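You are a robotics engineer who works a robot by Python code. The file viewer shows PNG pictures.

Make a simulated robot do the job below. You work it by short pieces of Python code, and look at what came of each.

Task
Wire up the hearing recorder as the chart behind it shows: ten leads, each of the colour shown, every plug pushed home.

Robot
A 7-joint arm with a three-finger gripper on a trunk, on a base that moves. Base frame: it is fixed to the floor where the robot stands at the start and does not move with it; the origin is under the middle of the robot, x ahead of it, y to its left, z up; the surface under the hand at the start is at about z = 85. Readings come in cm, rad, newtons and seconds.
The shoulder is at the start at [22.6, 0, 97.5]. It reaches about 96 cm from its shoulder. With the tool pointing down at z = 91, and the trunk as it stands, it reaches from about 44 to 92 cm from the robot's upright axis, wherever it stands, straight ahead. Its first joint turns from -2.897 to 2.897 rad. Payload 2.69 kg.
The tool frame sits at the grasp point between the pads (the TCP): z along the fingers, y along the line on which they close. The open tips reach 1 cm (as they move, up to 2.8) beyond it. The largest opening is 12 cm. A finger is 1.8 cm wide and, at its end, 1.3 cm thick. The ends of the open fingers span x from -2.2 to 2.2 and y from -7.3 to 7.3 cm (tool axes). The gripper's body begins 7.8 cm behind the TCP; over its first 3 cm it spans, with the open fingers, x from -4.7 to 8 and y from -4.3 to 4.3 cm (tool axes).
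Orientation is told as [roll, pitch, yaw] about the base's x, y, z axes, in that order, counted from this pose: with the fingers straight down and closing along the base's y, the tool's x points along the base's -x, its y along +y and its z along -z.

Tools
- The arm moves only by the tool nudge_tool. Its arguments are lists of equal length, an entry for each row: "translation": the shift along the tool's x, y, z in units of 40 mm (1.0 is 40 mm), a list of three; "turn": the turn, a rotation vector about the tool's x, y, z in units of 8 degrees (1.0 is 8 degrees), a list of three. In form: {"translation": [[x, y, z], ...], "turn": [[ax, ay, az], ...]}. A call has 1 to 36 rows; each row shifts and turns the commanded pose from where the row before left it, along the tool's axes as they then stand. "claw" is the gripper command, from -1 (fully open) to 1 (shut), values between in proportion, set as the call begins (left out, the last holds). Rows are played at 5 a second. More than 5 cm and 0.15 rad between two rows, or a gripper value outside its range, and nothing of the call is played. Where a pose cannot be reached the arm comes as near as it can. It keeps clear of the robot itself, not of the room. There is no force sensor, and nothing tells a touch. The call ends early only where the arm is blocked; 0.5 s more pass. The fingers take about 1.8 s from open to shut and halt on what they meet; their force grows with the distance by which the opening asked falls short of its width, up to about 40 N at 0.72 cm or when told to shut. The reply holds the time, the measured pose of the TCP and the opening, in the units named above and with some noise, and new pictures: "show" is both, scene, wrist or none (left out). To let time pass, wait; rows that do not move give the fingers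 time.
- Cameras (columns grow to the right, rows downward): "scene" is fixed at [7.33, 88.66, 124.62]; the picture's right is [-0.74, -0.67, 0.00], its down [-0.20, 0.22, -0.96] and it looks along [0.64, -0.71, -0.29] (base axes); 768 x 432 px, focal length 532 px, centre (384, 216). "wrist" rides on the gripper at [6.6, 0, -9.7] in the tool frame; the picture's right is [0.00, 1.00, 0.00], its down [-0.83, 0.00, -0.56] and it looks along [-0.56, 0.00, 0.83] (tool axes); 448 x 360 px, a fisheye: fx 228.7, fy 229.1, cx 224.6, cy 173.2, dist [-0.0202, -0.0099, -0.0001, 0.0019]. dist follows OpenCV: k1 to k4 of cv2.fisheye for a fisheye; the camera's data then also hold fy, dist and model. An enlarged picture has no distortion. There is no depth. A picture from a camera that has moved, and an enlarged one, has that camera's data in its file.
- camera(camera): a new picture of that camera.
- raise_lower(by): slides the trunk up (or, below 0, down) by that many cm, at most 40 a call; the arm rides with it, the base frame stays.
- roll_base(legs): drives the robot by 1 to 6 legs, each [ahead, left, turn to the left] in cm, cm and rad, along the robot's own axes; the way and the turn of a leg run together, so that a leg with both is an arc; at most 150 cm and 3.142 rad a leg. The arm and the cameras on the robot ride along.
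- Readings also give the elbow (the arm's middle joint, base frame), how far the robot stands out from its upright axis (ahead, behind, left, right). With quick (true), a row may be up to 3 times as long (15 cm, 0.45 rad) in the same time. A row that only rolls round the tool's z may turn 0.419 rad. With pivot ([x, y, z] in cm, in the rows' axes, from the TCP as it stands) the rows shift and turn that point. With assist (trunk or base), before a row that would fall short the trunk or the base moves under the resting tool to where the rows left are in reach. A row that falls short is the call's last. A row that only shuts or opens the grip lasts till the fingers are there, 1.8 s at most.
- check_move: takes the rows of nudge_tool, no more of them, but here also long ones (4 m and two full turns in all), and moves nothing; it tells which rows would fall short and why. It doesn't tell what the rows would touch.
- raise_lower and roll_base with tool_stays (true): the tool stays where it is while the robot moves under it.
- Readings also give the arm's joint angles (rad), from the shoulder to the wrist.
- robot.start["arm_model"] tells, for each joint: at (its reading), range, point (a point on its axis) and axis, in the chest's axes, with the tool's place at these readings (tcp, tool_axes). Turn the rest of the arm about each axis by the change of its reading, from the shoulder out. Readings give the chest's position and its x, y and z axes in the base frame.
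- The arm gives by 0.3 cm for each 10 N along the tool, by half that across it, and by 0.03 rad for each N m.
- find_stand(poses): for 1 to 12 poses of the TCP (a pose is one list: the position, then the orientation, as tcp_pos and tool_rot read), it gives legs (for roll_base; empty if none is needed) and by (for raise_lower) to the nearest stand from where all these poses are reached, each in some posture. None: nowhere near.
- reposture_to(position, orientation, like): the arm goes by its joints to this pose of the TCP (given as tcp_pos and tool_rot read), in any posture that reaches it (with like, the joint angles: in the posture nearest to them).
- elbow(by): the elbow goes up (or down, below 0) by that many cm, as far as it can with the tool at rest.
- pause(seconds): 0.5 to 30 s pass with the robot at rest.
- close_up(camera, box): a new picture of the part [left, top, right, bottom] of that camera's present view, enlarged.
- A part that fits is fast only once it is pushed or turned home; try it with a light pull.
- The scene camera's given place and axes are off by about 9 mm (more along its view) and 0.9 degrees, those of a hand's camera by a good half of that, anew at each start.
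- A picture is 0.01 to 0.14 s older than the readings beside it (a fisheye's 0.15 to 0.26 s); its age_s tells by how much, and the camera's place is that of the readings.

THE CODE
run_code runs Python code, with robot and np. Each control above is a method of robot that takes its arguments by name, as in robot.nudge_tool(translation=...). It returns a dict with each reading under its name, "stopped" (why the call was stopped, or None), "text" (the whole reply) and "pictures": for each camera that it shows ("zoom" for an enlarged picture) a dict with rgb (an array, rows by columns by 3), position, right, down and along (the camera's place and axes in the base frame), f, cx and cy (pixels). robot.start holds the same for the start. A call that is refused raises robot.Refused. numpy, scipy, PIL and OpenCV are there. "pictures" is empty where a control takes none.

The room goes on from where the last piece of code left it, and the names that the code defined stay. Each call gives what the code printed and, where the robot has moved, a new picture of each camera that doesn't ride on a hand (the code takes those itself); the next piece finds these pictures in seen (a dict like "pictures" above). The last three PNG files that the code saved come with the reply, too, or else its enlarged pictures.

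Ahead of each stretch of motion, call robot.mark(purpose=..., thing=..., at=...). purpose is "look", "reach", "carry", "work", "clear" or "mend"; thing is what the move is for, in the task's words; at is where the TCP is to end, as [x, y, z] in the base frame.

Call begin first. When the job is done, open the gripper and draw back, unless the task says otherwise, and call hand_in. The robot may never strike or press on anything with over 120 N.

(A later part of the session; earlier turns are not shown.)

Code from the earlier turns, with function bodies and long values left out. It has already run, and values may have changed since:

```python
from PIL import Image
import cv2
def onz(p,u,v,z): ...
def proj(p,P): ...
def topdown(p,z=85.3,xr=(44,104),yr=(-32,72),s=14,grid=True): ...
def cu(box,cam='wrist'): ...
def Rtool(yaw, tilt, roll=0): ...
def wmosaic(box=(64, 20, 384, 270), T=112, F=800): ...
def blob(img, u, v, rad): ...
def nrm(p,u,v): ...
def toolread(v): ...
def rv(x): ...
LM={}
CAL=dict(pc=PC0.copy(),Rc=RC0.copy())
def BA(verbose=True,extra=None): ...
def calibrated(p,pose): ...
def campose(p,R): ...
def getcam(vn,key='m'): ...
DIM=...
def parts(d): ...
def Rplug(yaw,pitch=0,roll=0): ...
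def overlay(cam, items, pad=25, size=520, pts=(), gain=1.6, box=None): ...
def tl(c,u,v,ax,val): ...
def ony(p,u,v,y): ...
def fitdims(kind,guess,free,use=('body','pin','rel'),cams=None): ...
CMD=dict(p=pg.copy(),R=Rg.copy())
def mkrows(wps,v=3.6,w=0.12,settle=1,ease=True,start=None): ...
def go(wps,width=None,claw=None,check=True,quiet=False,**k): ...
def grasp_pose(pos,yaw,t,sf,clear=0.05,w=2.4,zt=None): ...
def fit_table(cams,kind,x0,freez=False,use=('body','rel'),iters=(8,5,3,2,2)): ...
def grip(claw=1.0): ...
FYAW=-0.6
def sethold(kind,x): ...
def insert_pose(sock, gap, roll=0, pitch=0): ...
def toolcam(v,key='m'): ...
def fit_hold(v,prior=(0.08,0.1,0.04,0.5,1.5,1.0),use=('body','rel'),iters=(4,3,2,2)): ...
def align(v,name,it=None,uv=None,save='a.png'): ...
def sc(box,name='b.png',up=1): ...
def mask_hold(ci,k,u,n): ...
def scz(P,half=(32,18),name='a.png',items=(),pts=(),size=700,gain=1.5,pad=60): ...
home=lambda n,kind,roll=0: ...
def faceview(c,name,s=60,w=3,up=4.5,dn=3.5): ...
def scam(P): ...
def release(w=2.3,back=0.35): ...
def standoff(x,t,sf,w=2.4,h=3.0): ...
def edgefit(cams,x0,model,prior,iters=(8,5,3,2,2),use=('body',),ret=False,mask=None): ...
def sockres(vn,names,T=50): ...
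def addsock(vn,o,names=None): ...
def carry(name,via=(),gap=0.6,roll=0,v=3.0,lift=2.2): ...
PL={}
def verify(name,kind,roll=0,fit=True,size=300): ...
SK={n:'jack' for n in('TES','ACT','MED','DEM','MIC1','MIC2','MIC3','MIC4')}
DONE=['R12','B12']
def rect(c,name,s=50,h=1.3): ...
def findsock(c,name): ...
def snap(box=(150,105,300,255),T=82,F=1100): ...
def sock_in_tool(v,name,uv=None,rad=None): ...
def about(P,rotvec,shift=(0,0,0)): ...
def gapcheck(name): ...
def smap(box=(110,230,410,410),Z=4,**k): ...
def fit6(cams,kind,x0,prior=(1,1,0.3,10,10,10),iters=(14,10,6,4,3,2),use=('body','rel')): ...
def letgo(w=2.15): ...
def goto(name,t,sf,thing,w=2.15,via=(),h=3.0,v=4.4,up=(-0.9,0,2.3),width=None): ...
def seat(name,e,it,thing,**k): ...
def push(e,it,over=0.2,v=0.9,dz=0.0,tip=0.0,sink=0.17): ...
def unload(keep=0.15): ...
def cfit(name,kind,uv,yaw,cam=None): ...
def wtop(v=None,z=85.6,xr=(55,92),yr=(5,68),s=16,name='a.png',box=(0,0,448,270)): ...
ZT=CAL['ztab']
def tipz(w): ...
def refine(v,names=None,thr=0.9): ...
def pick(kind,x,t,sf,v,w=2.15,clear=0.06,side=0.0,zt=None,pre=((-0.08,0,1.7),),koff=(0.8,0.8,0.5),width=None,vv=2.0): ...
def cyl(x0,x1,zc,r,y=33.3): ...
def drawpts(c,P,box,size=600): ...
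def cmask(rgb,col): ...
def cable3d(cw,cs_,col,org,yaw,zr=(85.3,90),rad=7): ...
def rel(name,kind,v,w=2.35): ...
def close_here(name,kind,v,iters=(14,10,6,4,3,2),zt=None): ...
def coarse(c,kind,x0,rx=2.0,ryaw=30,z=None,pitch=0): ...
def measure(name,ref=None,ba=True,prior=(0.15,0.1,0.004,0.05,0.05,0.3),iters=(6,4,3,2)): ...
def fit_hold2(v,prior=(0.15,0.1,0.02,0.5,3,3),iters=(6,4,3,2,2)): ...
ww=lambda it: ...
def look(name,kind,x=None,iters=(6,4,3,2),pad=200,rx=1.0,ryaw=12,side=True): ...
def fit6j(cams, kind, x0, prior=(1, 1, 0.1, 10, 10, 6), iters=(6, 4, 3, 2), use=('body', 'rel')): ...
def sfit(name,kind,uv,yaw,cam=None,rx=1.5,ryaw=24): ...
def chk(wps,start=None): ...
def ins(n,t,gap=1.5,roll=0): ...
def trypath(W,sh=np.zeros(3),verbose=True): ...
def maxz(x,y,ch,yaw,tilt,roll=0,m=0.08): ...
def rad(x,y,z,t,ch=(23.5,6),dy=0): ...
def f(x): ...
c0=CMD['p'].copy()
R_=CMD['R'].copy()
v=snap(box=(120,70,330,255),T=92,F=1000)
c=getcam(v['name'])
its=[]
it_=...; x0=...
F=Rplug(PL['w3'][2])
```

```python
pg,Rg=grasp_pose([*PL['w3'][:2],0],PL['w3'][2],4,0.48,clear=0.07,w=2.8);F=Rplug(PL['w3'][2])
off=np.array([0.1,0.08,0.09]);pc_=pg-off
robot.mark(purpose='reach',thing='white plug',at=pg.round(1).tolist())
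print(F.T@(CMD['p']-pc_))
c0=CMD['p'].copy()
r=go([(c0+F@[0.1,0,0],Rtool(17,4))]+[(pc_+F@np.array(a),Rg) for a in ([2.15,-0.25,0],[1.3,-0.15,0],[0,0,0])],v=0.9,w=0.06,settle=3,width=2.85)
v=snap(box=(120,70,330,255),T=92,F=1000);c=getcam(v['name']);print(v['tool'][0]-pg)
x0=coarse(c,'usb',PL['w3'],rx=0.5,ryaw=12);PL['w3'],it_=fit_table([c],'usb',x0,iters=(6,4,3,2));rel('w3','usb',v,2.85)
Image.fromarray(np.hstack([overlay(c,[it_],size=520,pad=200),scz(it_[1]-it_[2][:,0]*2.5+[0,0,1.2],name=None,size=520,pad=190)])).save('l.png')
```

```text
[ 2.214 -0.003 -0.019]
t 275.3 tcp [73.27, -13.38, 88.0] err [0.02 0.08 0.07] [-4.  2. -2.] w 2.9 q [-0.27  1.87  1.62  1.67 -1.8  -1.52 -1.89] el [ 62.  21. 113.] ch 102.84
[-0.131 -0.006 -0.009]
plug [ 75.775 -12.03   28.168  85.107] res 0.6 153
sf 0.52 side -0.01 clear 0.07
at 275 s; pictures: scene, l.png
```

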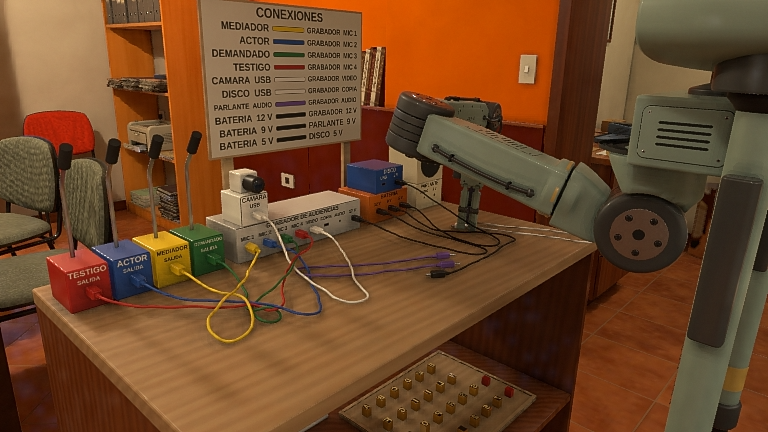

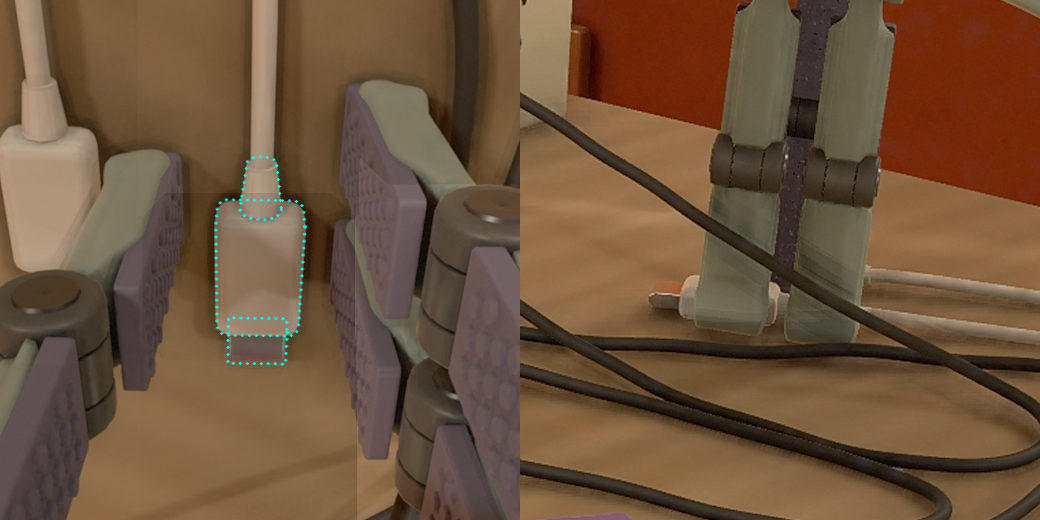

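```python
vg=close_here('w3','usb',v,iters=(8,6,4,3,2))
```

```text
grip t 276.3 tcp [73.27, -13.38, 87.99] err [0.02 0.08 0.06] w 1.73 None
in hand: d [ 0.016 -0.001  0.   ] roll,pitch,yaw [ 0.    -0.001 -0.015] res 0.53 152
sf 0.5234037339369093
at 276 s; pictures: scene, g.png
```

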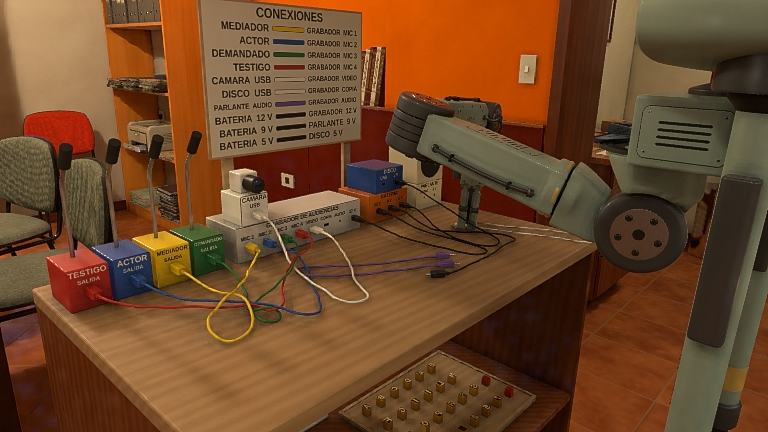

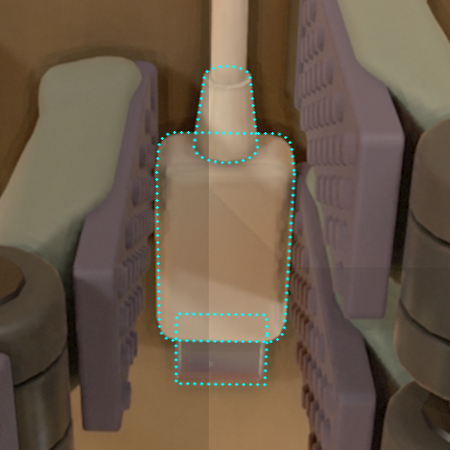

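```python
p,R=insert_pose(LM['COPIA'],0.85+0.6)
robot.mark(purpose='carry',thing='white plug to COPIA',at=p.round(1).tolist())
r=carry('COPIA',via=[([74.5,-12.5,97],Rtool(26,4)),([78.5,-3,101.5],Rtool(18,4)),([82.5,10,96.5],Rtool(6,4))],gap=0.6,v=3.3,lift=3.0)
if r: e,it,v=measure('COPIA',vg)
z=sc([300,205,380,250],'b.png')
```

```text
t 280.2 tcp [87.08, 15.42, 90.54] err [0.11 0.06 0.02] [-2. -0.  0.] w 1.73 q [-0.74  1.75  1.48  1.44 -1.7  -1.62 -0.7 ] el [ 56.  36. 110.] ch 102.81
in hand: d [ 0.002 -0.011  0.   ] roll,pitch,yaw [ 0.001 -0.001 -0.098] res 0.53 137
socket off [-0.04  -0.057] score 0.84
tip->socket (along, left, up) [ 0.475 -0.036 -0.107] axis yaw,pitch deg [-0.094  0.009]
at 280 s; pictures: scene, m.png, b.png
```

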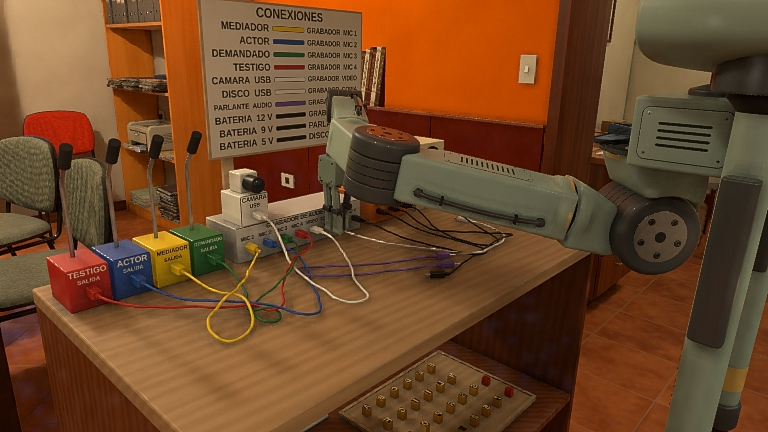

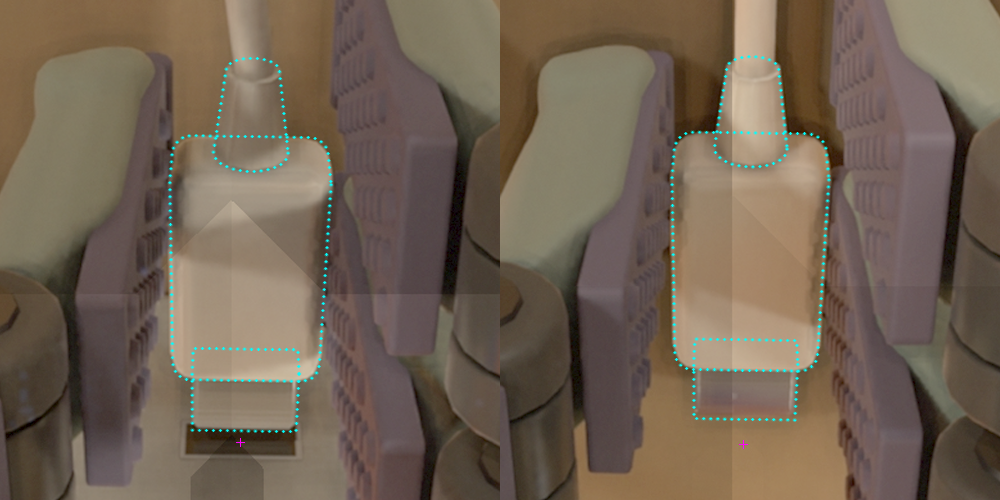

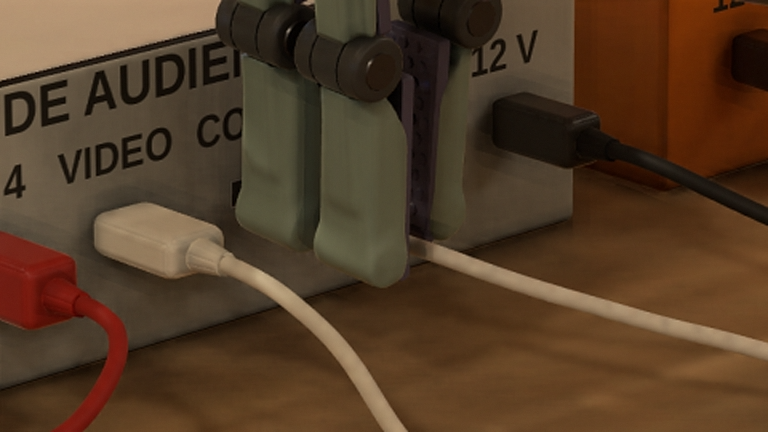

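```python
g,vh=seat('COPIA',e,it,'push white plug home in COPIA',over=0.4,tip=0.006,v=0.6)
z=sc([420,200,532,263],'b.png')
```

```text
t 281.7 stop None err [-0.44  0.08  0.28] [ 2. 18.  1.] w 1.73
in hand: d [ 0.061 -0.003  0.   ] roll,pitch,yaw [ 0.001  0.    -0.114] res 0.61 143
front gap [ 0.151  0.023 -0.077] chest [1.0, 0.0006, 0.0015]
at 282 s; pictures: scene, f.png, b.png
```

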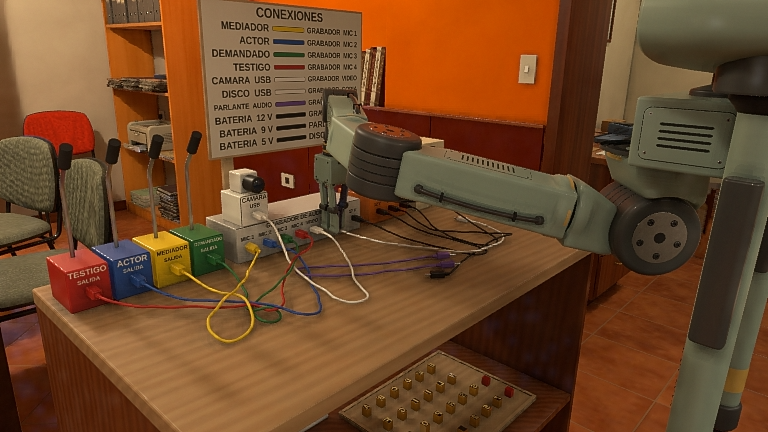

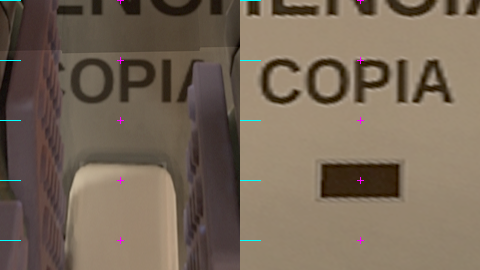

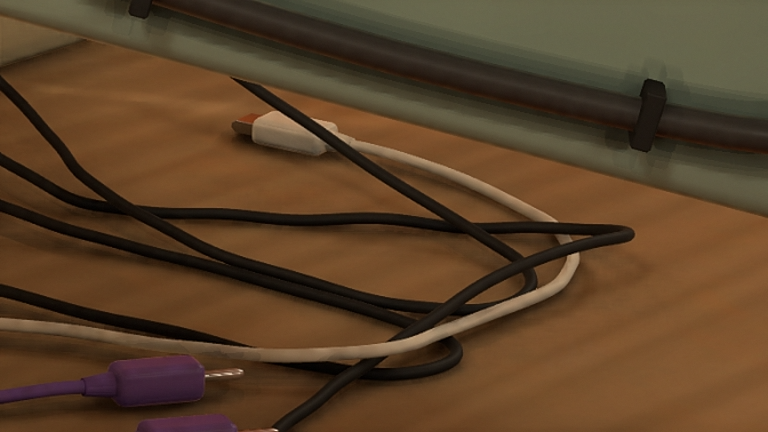

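```python
DONE.append('COPIA')
im=sfit('w4','usb',(420+290/6.857,200+133/6.857),10);Image.fromarray(im).save('a.png');print(PL['w4'])
z=sc([460,222,524,258],'b.png')
M=smap((330,190,560,310),4)
Image.fromarray(topdown(M,xr=(50,92),yr=(-30,26),s=18)).save('c.png')
```

```text
plug6 [ 78.439 -16.79   85.584   8.068   0.252   0.857] res 0.31 117 lowest {'body': np.float64(-0.02), 'pin': np.float64(0.24), 'rel': np.float64(0.09)}
plug [ 78.434 -16.806   6.913  85.107] res 0.33 116
[ 78.434 -16.806   6.913  85.107]
at 282 s; pictures: a.png, b.png, c.png
```

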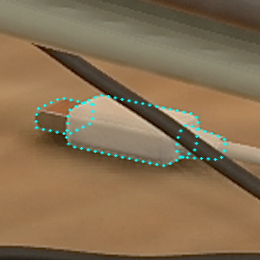

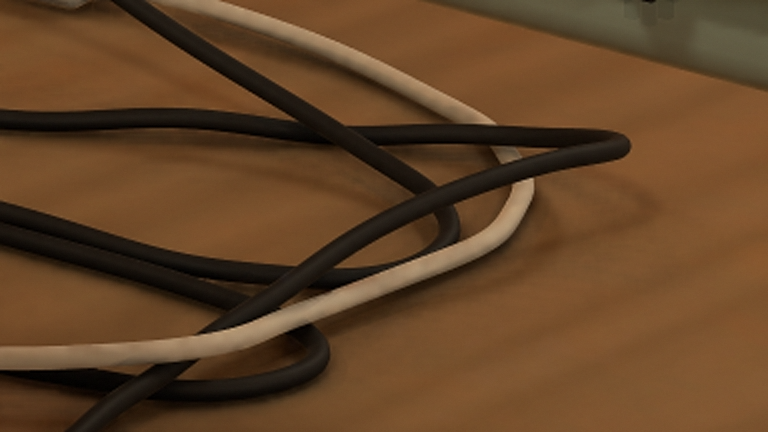

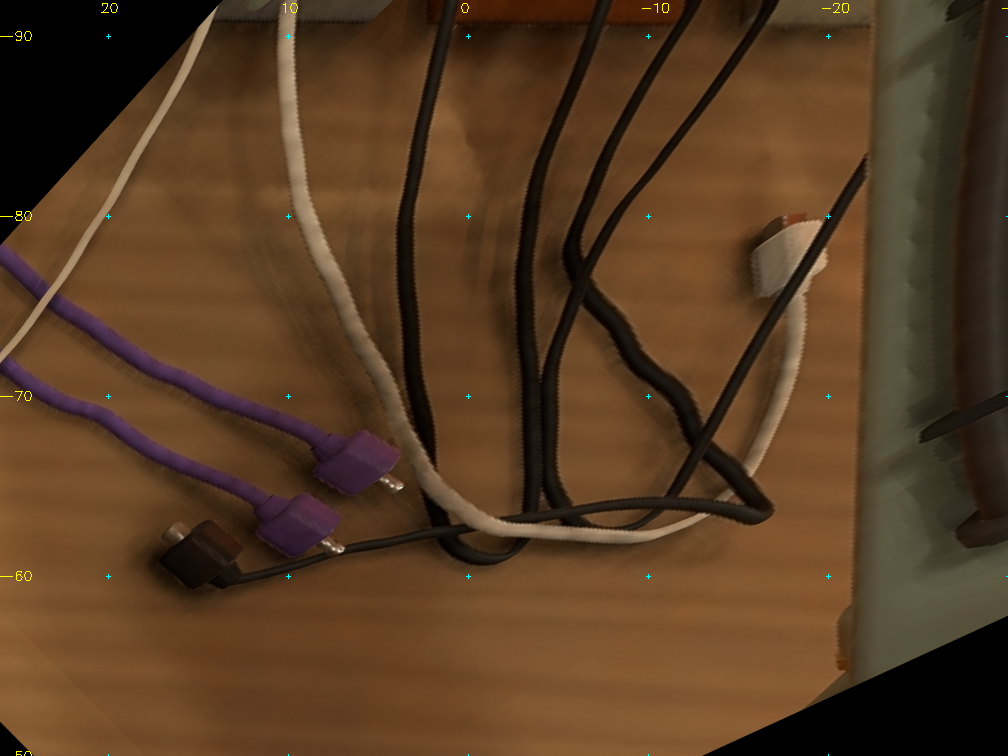

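```python
robot.mark(purpose='clear',thing='white plug in COPIA',at=(CMD['p']+[-0.9,0,2.3]).round(1).tolist())
unload();letgo(2.45)
r=goto('w4',4,0.48,'free white plug',w=2.45,via=[(np.array([84.,10,97]),Rtool(0,4)),(np.array([78.,-4,99]),Rtool(4,4)),(np.array([75.,-15.5,95.5]),Rtool(7,4))],v=4.2)
if r:
    v=look('w4','usb');rel('w4','usb',v,2.45);print(v['tool'][0]-v['cmd'][0])
    Image.fromarray(np.hstack([verify('COPIA','usb'),verify('VIDEO','usb')])).save('a.png')
```

```text
back 0.4
open t 282.9 w 2.46
t 286.0 tcp [74.82, -17.18, 91.12] err [-0.03  0.06  0.13] [-3. -3. -4.] w 2.46 q [-0.16  1.86  1.57  1.52 -1.79 -1.58 -1.48] el [ 62.  17. 113.] ch 102.61
plug6 [ 78.524 -17.251  85.634   6.288  -3.276  -0.128] res 0.76 152 lowest {'body': np.float64(0.06), 'pin': np.float64(0.25), 'rel': np.float64(0.3)}
plug [ 78.584 -17.227   6.483  85.107] res 0.71 154
sf 1.38 side -0.43 clear 3.19
[-0.059  0.011  0.149]
COPIA depth,z,roll [-0.027 -0.055 -0.657] res 0.77 118
VIDEO depth,z,roll [-0.013 -0.01   0.586] res 0.26 119
at 286 s; pictures: scene, l.png, a.png
```

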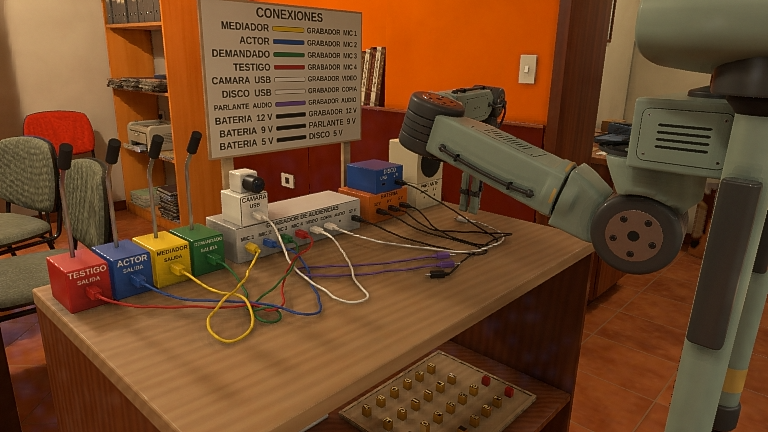

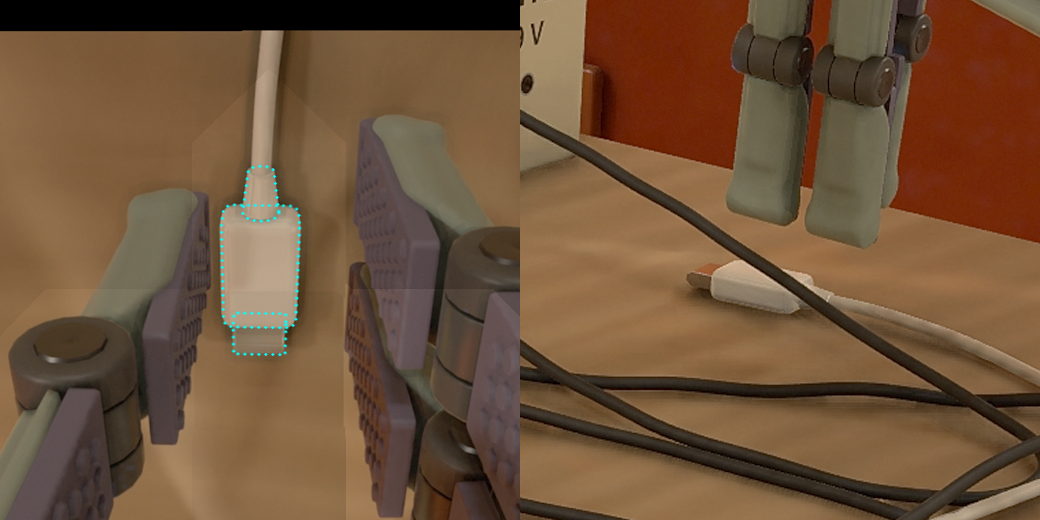

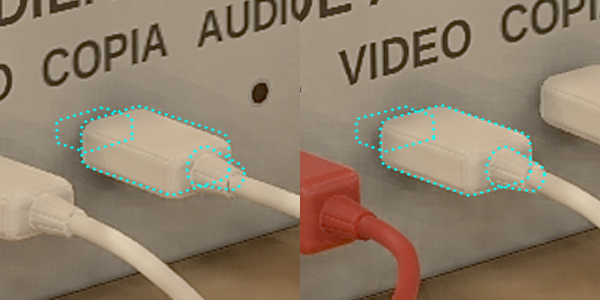

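```python
ROLL={'MIC2':17,'MIC3':6,'MIC1':-25}
def verify2(name,size=260,n=1):
    kind=SK[name];d=DIM[kind];zs=[scam(LM[name]+[-1,0,0]) for _ in range(n)];roll=ROLL.get(name,0)
    model=lambda x:(d,LM[name]+Rplug(FYAW)@[x[0],0,x[1]],Rplug(FYAW+x[4],x[3],roll+x[2]))
    x,e,n_=edgefit(zs,np.zeros(5),model,np.array([0.5,0.1,5,6,1.5]),use=('body','rel'),ret=True,iters=(8,5,3,2,2))
    print('%6s depth %.3f z %.3f roll %.1f pitch %.1f yaw %.1f res %.2f n %d'%(name,*x,e,n_))
    return overlay(zs[0],[model(x)],size=size,pad=25,gain=1.7)
ims=[verify2(n) for n in DONE]
while len(ims)%6: ims.append(np.zeros_like(ims[0]))
Image.fromarray(np.vstack([np.hstack(ims[i:i+6]) for i in range(0,len(ims),6)])).save('a.png')
```

```text
R12 depth -0.012 z 0.016 roll -2.3 pitch -0.3 yaw 0.1 res 0.25 n 118
   B12 depth -0.023 z -0.003 roll -2.0 pitch 1.6 yaw -0.1 res 0.24 n 124
   TES depth -0.092 z 0.040 roll 0.3 pitch 0.0 yaw 0.9 res 0.29 n 142
   DEM depth -0.018 z 0.003 roll 0.5 pitch 1.0 yaw 0.6 res 0.28 n 129
  MIC3 depth 0.042 z -0.020 roll 1.3 pitch -0.5 yaw -0.6 res 0.44 n 109
   ACT depth -0.016 z -0.002 roll -0.4 pitch 0.8 yaw 0.7 res 0.32 n 132
  MIC2 depth -0.062 z 0.011 roll 1.5 pitch -0.8 yaw -1.0 res 0.35 n 129
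 VIDEO depth -0.011 z -0.006 roll 0.7 pitch 0.3 yaw 0.3 res 0.22 n 120
   CAM depth 0.004 z -0.050 roll 0.5 pitch 2.7 yaw -0.4 res 0.27 n 107
  MIC4 depth -0.017 z -0.010 roll 2.2 pitch -0.6 yaw -1.3 res 0.57 n 128
    B9 depth -0.025 z 0.012 roll -2.0 pitch 1.2 yaw -0.1 res 0.22 n 126
    B5 depth -0.006 z 0.020 roll -1.6 pitch 0.3 yaw -0.3 res 0.22 n 125
    D5 depth -0.011 z 0.003 roll -2.5 pitch 1.4 yaw 0.1 res 0.22 n 125
   MED depth 0.049 z -0.025 roll 0.5 pitch 0.3 yaw 0.1 res 0.41 n 128
  MIC1 depth -0.000 z -0.035 roll -0.2 pitch 0.4 yaw -0.0 res 0.32 n 120
 COPIA depth -0.032 z -0.020 roll 0.4 pitch 2.0 yaw 0.4 res 0.23 n 122
at 286 s; pictures: a.png
```

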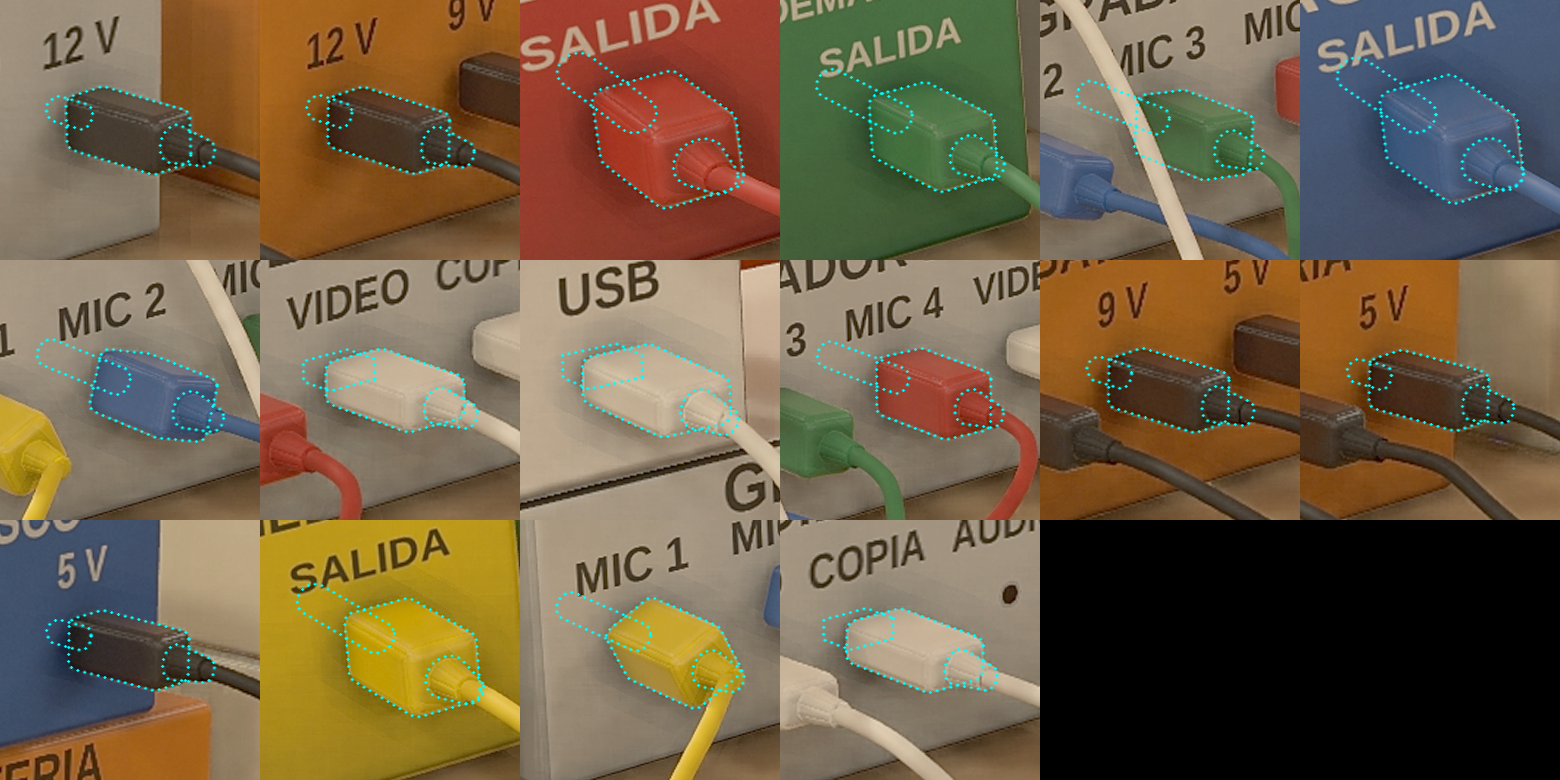

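```python
vg=pick('usb',PL['w4'],4,0.48,v,w=2.45,clear=0.04)
```

```text
t 287.2 tcp [75.86, -17.55, 88.02] err [0.07 0.01 0.12] [-2. -2. -4.] w 2.46 q [-0.15  1.81  1.6   1.51 -1.74 -1.55 -1.46] el [ 63.  17. 111.] ch 102.61
grip t 288.2 tcp [75.87, -17.55, 88.02] err [0.08 0.01 0.12] w 1.75 None
in hand: d [-0.052 -0.002  0.   ] roll,pitch,yaw [ 0.    -0.001 -0.045] res 0.49 153
grasp pose - plan [ 0.062 -0.004  0.059]
at 288 s; pictures: scene, g.png
```

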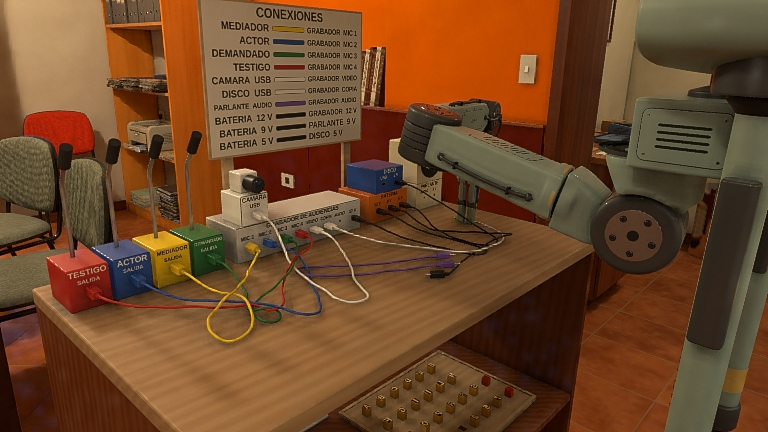

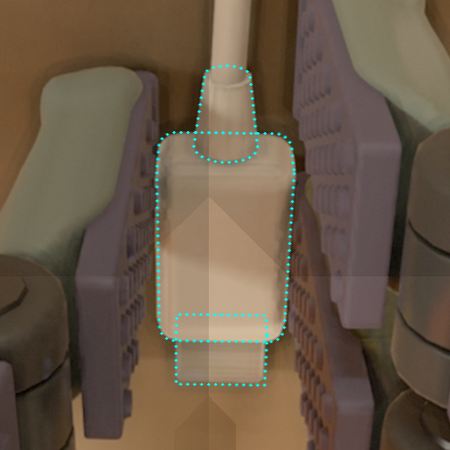

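```python
p,R=insert_pose(LM['DU'],0.85+0.6)
robot.mark(purpose='carry',thing='white plug to DISCO USB',at=p.round(1).tolist())
r=carry('DU',via=[([75.5,-16.5,96.5],Rtool(8,4)),([78,-10,100.5],Rtool(8,4)),([82.5,-4,99.2],Rtool(2,4))],gap=0.6,v=2.8,lift=3.0)
if r: e,it,v=measure('DU',vg)
z=sc([400,190,528,262],'b.png')
```

```text
t 291.5 tcp [86.97, -2.94, 96.88] err [0.04 0.01 0.15] [ 0.  1. -3.] w 1.75 q [-0.34  1.87  1.49  1.23 -1.77 -1.7  -0.9 ] el [ 61.  23. 114.] ch 102.7
  P9 [-0.07 -0.01];  AUDIO [-0.02  0.01];  PA [-0.02  0.02]; pose fix [ 0.008  0.018 -0.019] tool-cmd [0.07  0.076 0.133]
in hand: d [ 0.003 -0.006  0.   ] roll,pitch,yaw [ 0.001 -0.001 -0.117] res 0.52 130
socket off [ 0.015 -0.017] score 0.86
tip->socket (along, left, up) [ 0.525 -0.044 -0.141] axis yaw,pitch deg [-0.289 -0.049]
at 292 s; pictures: scene, m.png, b.png
```

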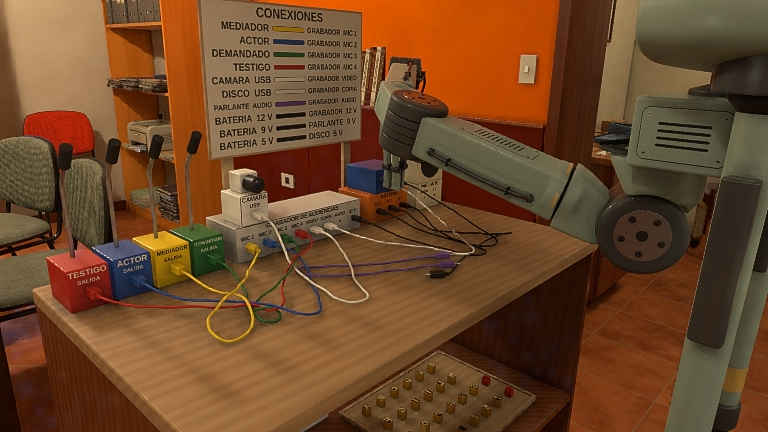

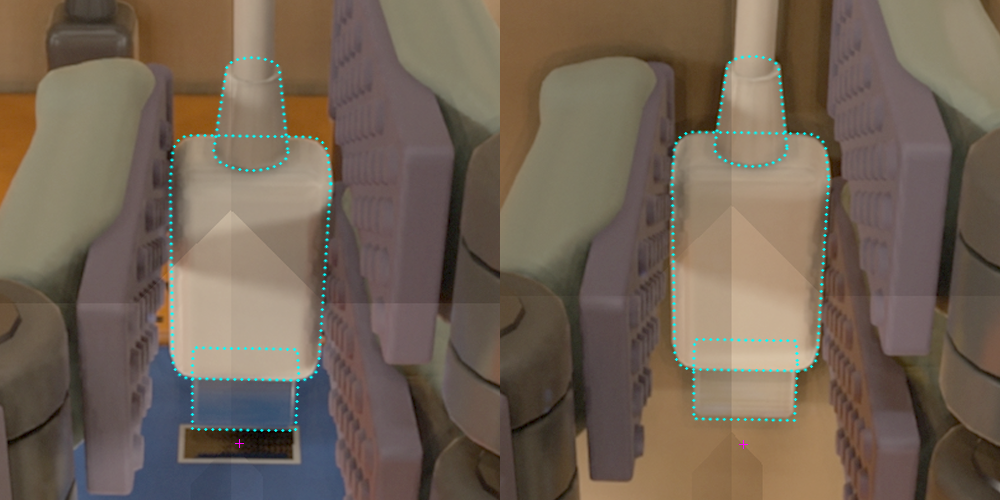

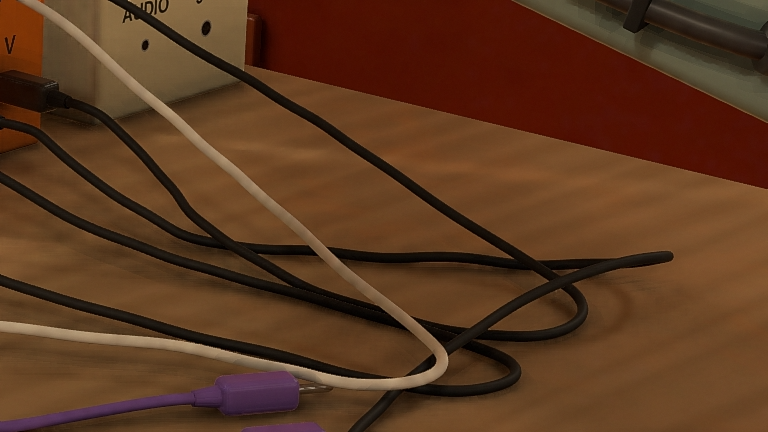

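```python
g,vh=seat('DU',e,it,'push white plug home in DISCO USB',over=0.4,tip=0.006,v=0.6)
z=sc([412,238,484,279],'b.png')
M=smap((250,200,560,320),4)
Image.fromarray(topdown(M,xr=(50,92),yr=(-26,44),s=17)).save('c.png')
```

```text
t 293.0 stop None err [-0.42 -0.    0.35] [ 4. 15.  2.] w 1.75
in hand: d [ 0.034 -0.004  0.   ] roll,pitch,yaw [ 0.     0.    -0.153] res 0.76 131
front gap [ 0.109  0.025 -0.064] chest [1.0, 0.0006, 0.0013]
at 293 s; pictures: scene, f.png, b.png, c.png
```

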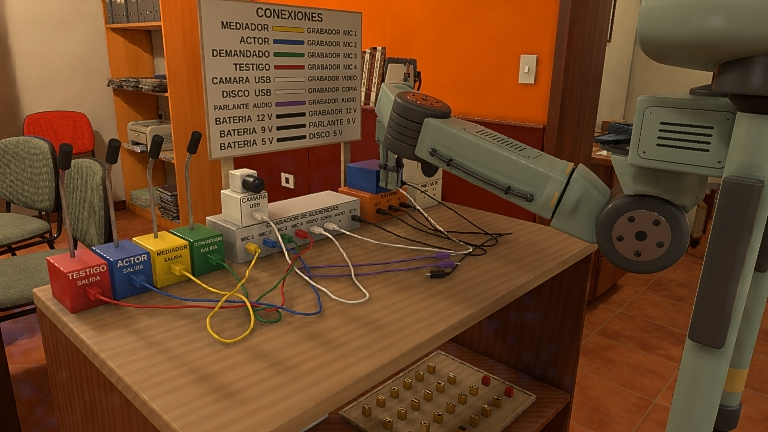

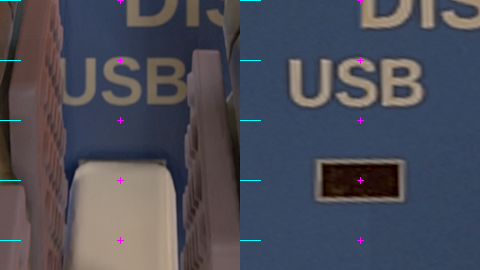

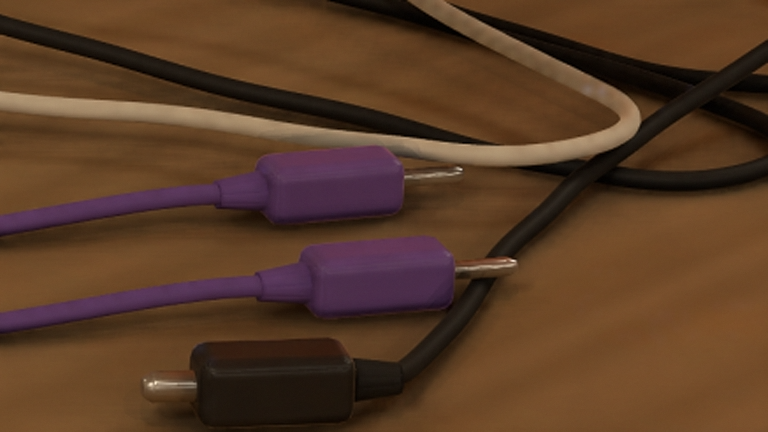

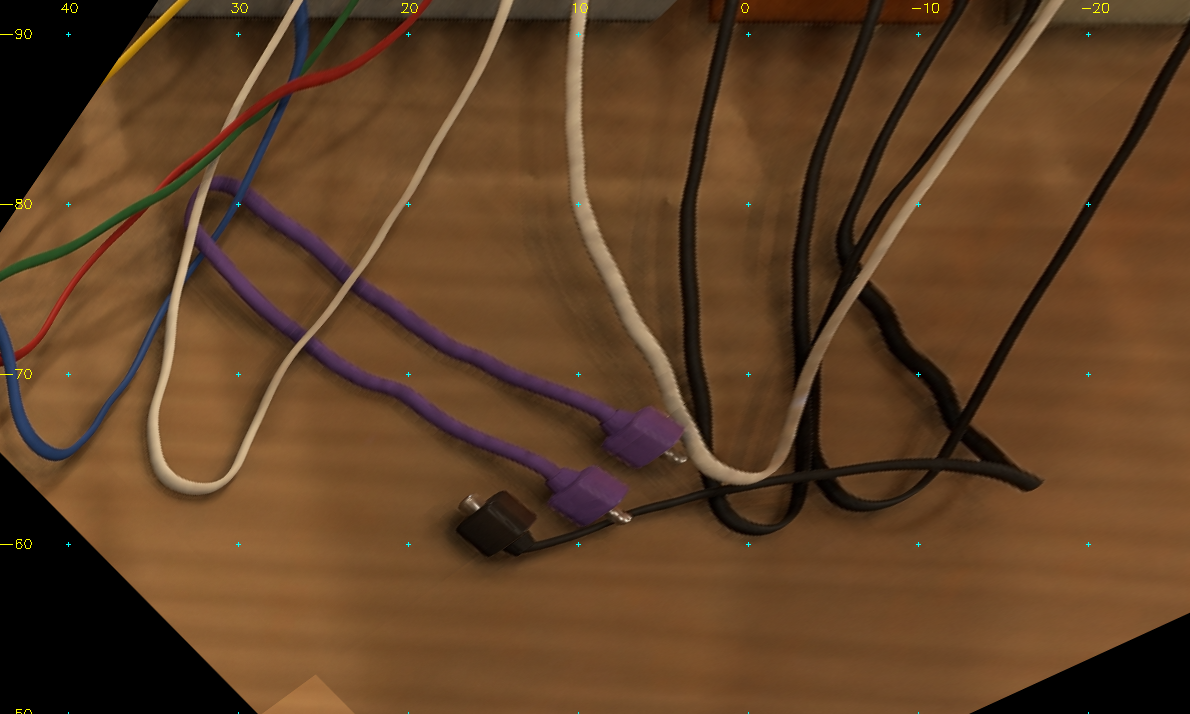

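```python
DONE.append('DU')
im=sfit('k3','black',(412+273/10.667,238+383/10.667),54);Image.fromarray(im).save('a.png');print(PL['k3'])
c0=CMD['p']
for t in (12,11):
    p,R=standoff(PL['k3'],t,0.58,w=2.1);pg,Rg=grasp_pose([*PL['k3'][:2],0],PL['k3'][2],t,0.58,w=2.1)
    trypath([(c0+[-0.9,0,2.3],CMD['R']),([74,5,99],Rtool(25,8)),(p,R),(pg,Rg),(pg+[-1.5,-1,3],Rtool(48,t-3)),([58,4,97],Rtool(30,t)),([64,-14,99],Rtool(5,t)),ins('P9',t,1.55),ins('P9',t,-0.4)])
```

```text
plug6 [61.476 16.705 85.712 50.567  0.265 -2.432] res 0.17 132 lowest {'body': np.float64(-0.02), 'pin': np.float64(0.34), 'rel': np.float64(0.19)}
plug [61.482 16.699 50.045 85.107] res 0.34 133
[61.482 16.699 50.045 85.107]
every row is in reach
    [88. -3. 99.] [-0.31  1.88  1.48  1.16 -1.77 -1.72 -0.87] 0.0 [ 61.  22. 114.]
    [74.  5. 99.] [-0.76  1.96  1.34  1.85 -1.87 -1.67 -1.59] 0.0 [ 54.  35. 117.]
    [59. 14. 91.] [-1.16  1.96  1.28  2.46 -1.86 -1.57 -2.21] 0.0 [ 44.  44. 117.]
    [59. 14. 88.] [-1.15  1.93  1.38  2.48 -1.77 -1.53 -2.22] 0.0 [ 44.  44. 116.]
    [58. 13. 91.] [-1.18  1.93  1.26  2.47 -1.9  -1.56 -2.17] 0.0 [ 44.  45. 116.]
    [58.  4. 97.] [-0.89  2.04  1.15  2.36 -2.   -1.61 -2.07] 0.0 [ 50.  38. 120.]
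    [ 64. -14.  99.] [-0.32  2.06  1.38  1.92 -1.89 -1.6  -1.73] 0.0 [ 59.  22. 120.]
    [ 86. -23.  90.] [ 0.12  1.81  1.68  0.99 -1.64 -1.51 -1.1 ] 0.0 [ 62.   7. 111.]
    [ 88. -23.  90.] [ 0.17  1.79  1.69  0.87 -1.64 -1.52 -1.02] 0.0 [ 62.   6. 110.]
every row is in reach
    [88. -3. 99.] [-0.31  1.88  1.48  1.16 -1.77 -1.72 -0.87] 0.0 [ 61.  22. 114.]
    [74.  5. 99.] [-0.76  1.96  1.34  1.85 -1.87 -1.67 -1.59] 0.0 [ 54.  35. 117.]
    [59. 14. 91.] [-1.17  1.95  1.28  2.45 -1.87 -1.56 -2.2 ] 0.0 [ 44.  44. 117.]
    [59. 14. 88.] [-1.16  1.92  1.38  2.47 -1.78 -1.53 -2.2 ] 0.0 [ 44.  45. 116.]
    [58. 13. 91.] [-1.18  1.92  1.26  2.46 -1.91 -1.56 -2.16] 0.0 [ 44.  45. 116.]
    [58.  4. 97.] [-0.89  2.03  1.15  2.35 -2.01 -1.61 -2.06] 0.0 [ 50.  38. 120.]
    [ 64. -14.  99.] [-0.32  2.05  1.38  1.91 -1.9  -1.61 -1.72] 0.0 [ 59.  22. 120.]
    [ 86. -23.  90.] [ 0.13  1.8   1.68  0.97 -1.65 -1.53 -1.08] 0.0 [ 62.   7. 111.]
    [ 88. -23.  90.] [ 0.18  1.79  1.68  0.84 -1.65 -1.53 -1.  ] 0.0 [ 62.   5. 110.]
at 293 s; pictures: scene, a.png
```

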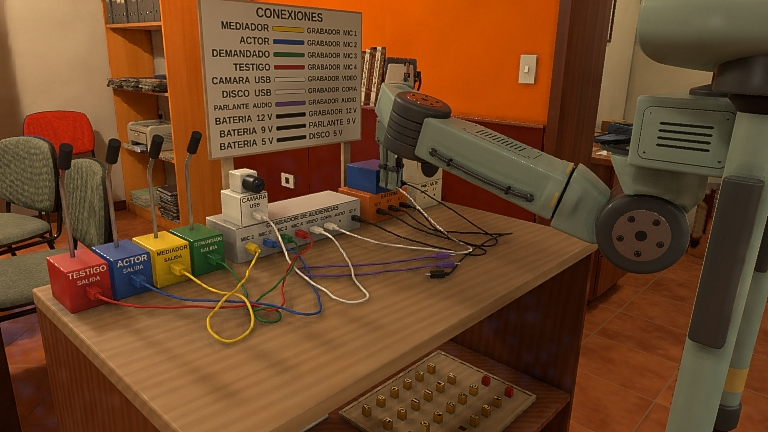

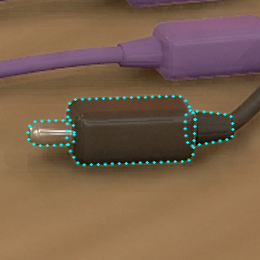

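```python
robot.mark(purpose='clear',thing='white plug in DISCO USB',at=(CMD['p']+[-0.9,0,2.3]).round(1).tolist())
unload();letgo(2.45)
r=goto('k3',11.5,0.56,'free black plug of the 9 V lead',w=2.1,via=[(np.array([80.,1,100.5]),Rtool(12,6)),(np.array([63.,11.5,95.5]),Rtool(44,11))],v=4.2)
if r:
    v=look('k3','black');rel('k3','black',v,2.45);print(v['tool'][0]-v['cmd'][0])
    Image.fromarray(verify2('DU')).save('a.png')
    z=sc([380,165,560,266],'b.png')
```

```text
back 0.34
open t 294.1 w 2.5
t 297.0 tcp [59.06, 13.76, 91.25] err [0.15 0.13 0.04] [-3. -0. -6.] w 2.5 q [-1.16  1.9   1.26  2.45 -1.85 -1.61 -2.2 ] el [ 44.  44. 115.] ch 102.46
  AUDIO [0.08 0.01]; pose fix [ 0.002 -0.045 -0.004] tool-cmd [0.158 0.164 0.065]
plug6 [61.489 16.408 85.719 49.924 -4.075  0.744] res 0.29 135 lowest {'body': np.float64(0.02), 'pin': np.float64(0.29), 'rel': np.float64(0.4)}
plug [61.528 16.453 49.999 85.107] res 0.44 141
sf 0.92 side -0.15 clear 3.1
[0.158 0.164 0.065]
    DU depth 0.002 z -0.017 roll 1.8 pitch 2.1 yaw 0.1 res 0.26 n 97
at 297 s; pictures: scene, l.png, a.png, b.png
```

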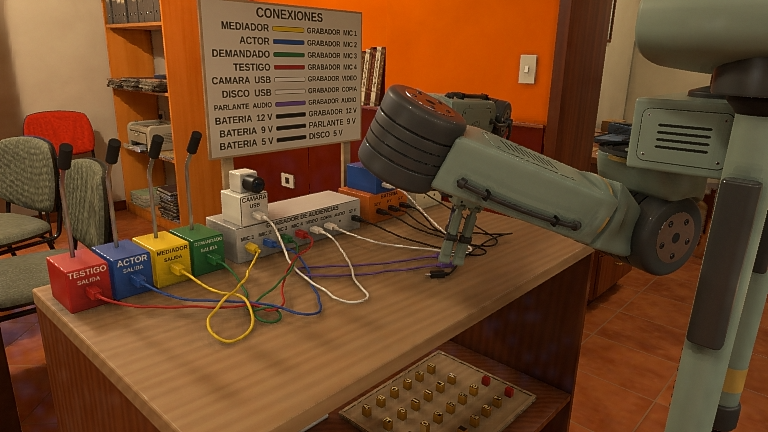

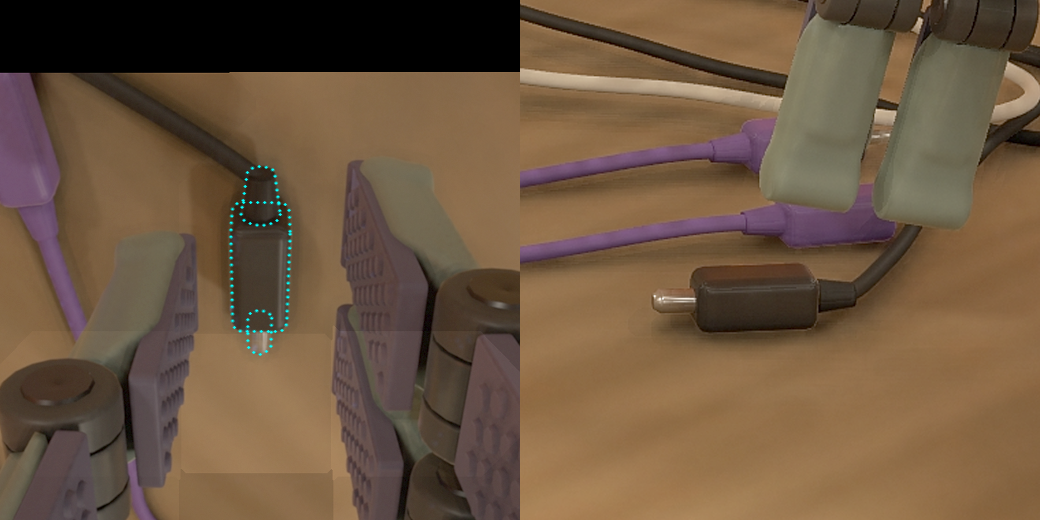

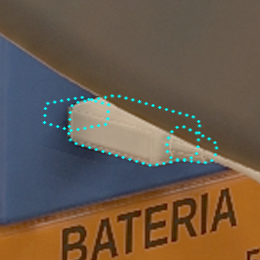

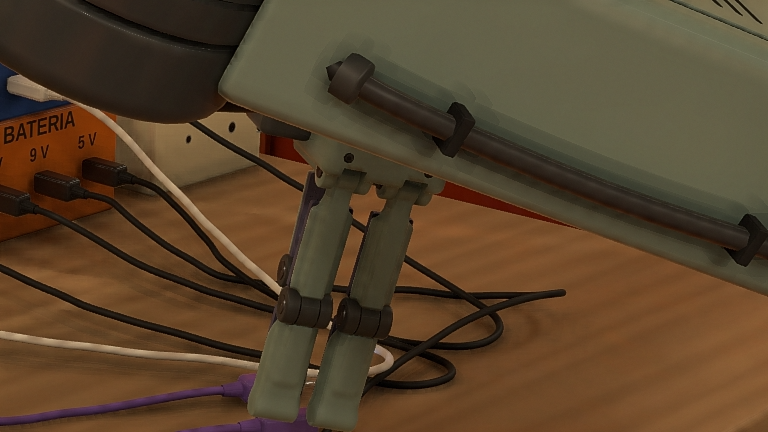

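```python
z=calibrated(cu([428,180,492,216],'scene'),CAL['scene']);pt,Rt=v['tool']
im=z['rgb'].copy();im=(255*(im/255.)**0.6).astype(np.uint8)
for x_ in (-4.7,-4,-3,-2.2):
    for y_,col in ((0,(255,0,255)),):
        for z_ in (-7.8,-8.8,-9.8,-10.8):
            u=proj(z,pt+Rt@[x_,y_,z_])[0];cv2.drawMarker(im,(int(u[0]),int(u[1])),col,cv2.MARKER_CROSS,7,1)
Image.fromarray(im).save('a.png')
m=calibrated(wmosaic((60,40,240,200),92,1000),v['pose']);Image.fromarray(m['rgb']).save('b.png')
```

```text
at 297 s; pictures: a.png, b.png
```

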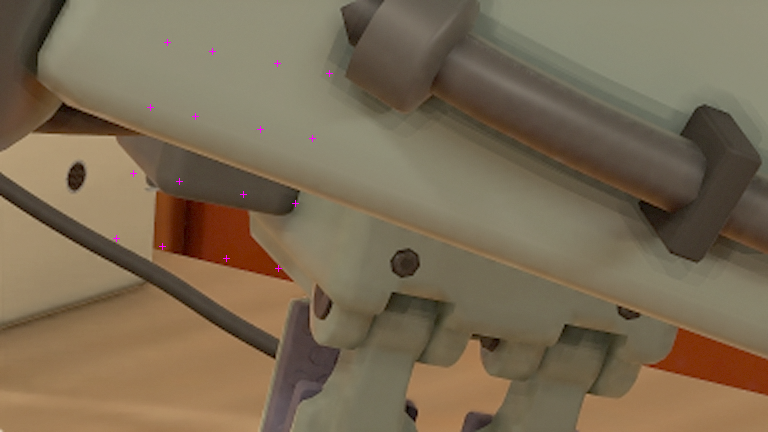

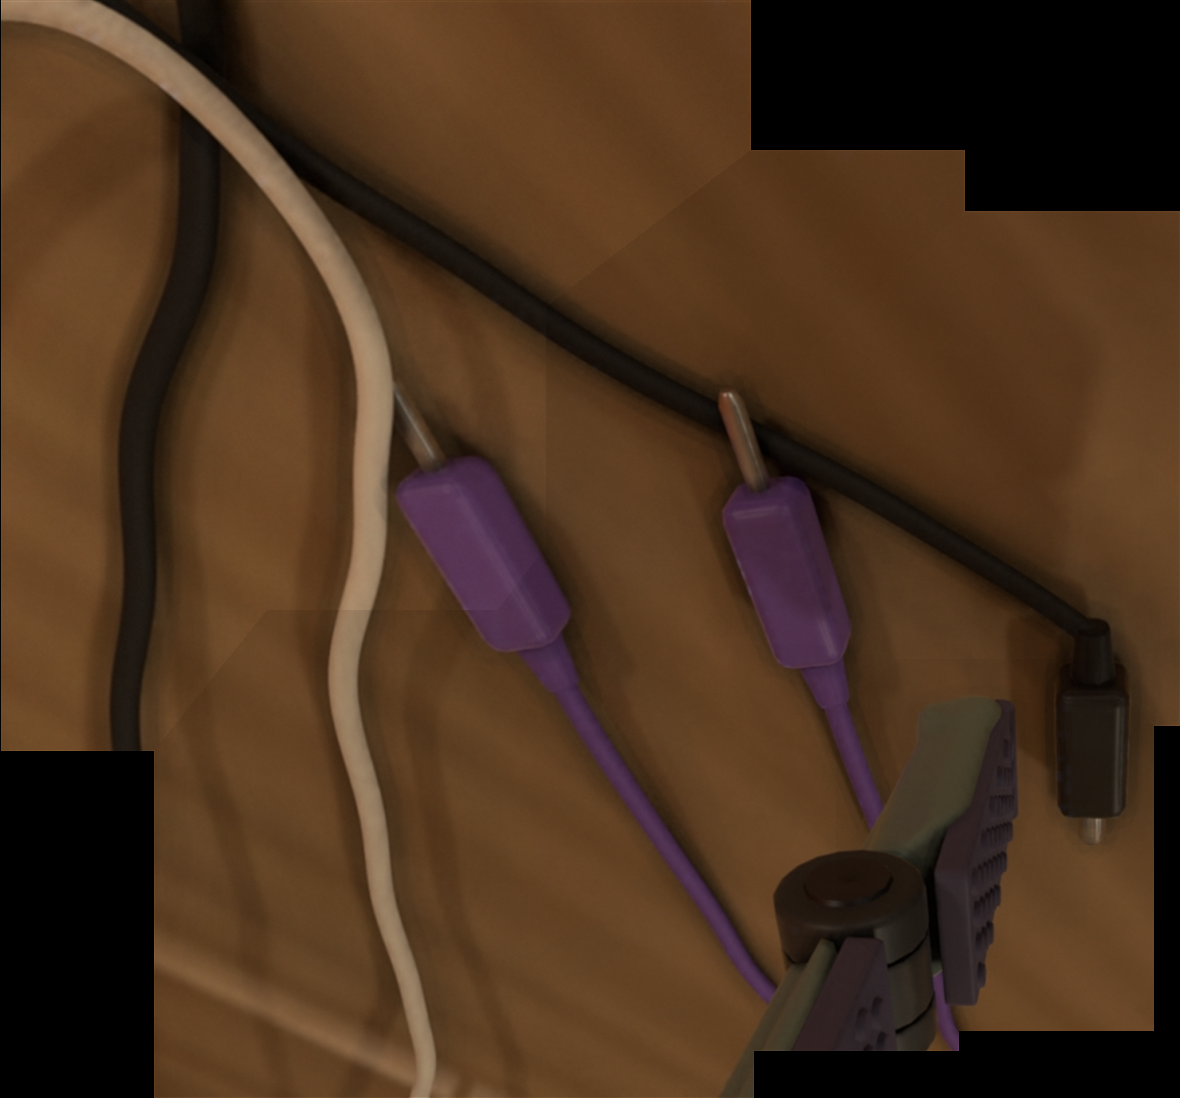

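```python
cs=scam([64.5,8.5,85.7])
xs=[]
for n,uv,yw in (('p1',(483,555),-112),('p2',(785,572),-118)):
    P=onz(m,*uv,ZT+0.8);DIM['purple'].update(W=1.2,H=1.15)
    x0=coarse(m,'purple',np.r_[P[:2]+Rplug(yw)[:2,0]*1.35,yw],rx=0.6,ryaw=16);print(x0);xs.append(x0)
def mk(x,j):
    d=dict(DIM['purple']);d.update(L=x[4],W=x[5],H=x[6],l=x[7],a=x[8]);return d,np.array([x[0],x[1],x[3]+x[6]/2]),Rplug(x[2])
its=[]
for j,n in enumerate(('p1','p2')):
    x,e_,n_=edgefit([m],np.r_[xs[j],ZT,2.7,1.2,1.15,1.4,0.175],lambda x:mk(x,j),np.array([1,1,10,0.001,0.2,0.3,0.3,0.3,0.05]),use=('body','rel','pin'),ret=True,iters=(8,5,3,2,2))
    print(x,e_,n_);its.append(mk(x,j));PL[n]=x[:4].copy()
Image.fromarray(overlay(m,its,size=700,pad=40)).save('a.png')
```

```text
[  65.018    5.599 -120.   ]
[  61.617    8.831 -122.   ]
[  65.013    5.631 -121.594   85.107    2.719    1.146    1.13     1.789    0.181] 0.18983234339987715 236
[  61.588    8.855 -122.931   85.107    2.703    1.146    1.166    1.34     0.177] 0.18411121896550325 193
at 297 s; pictures: a.png
```

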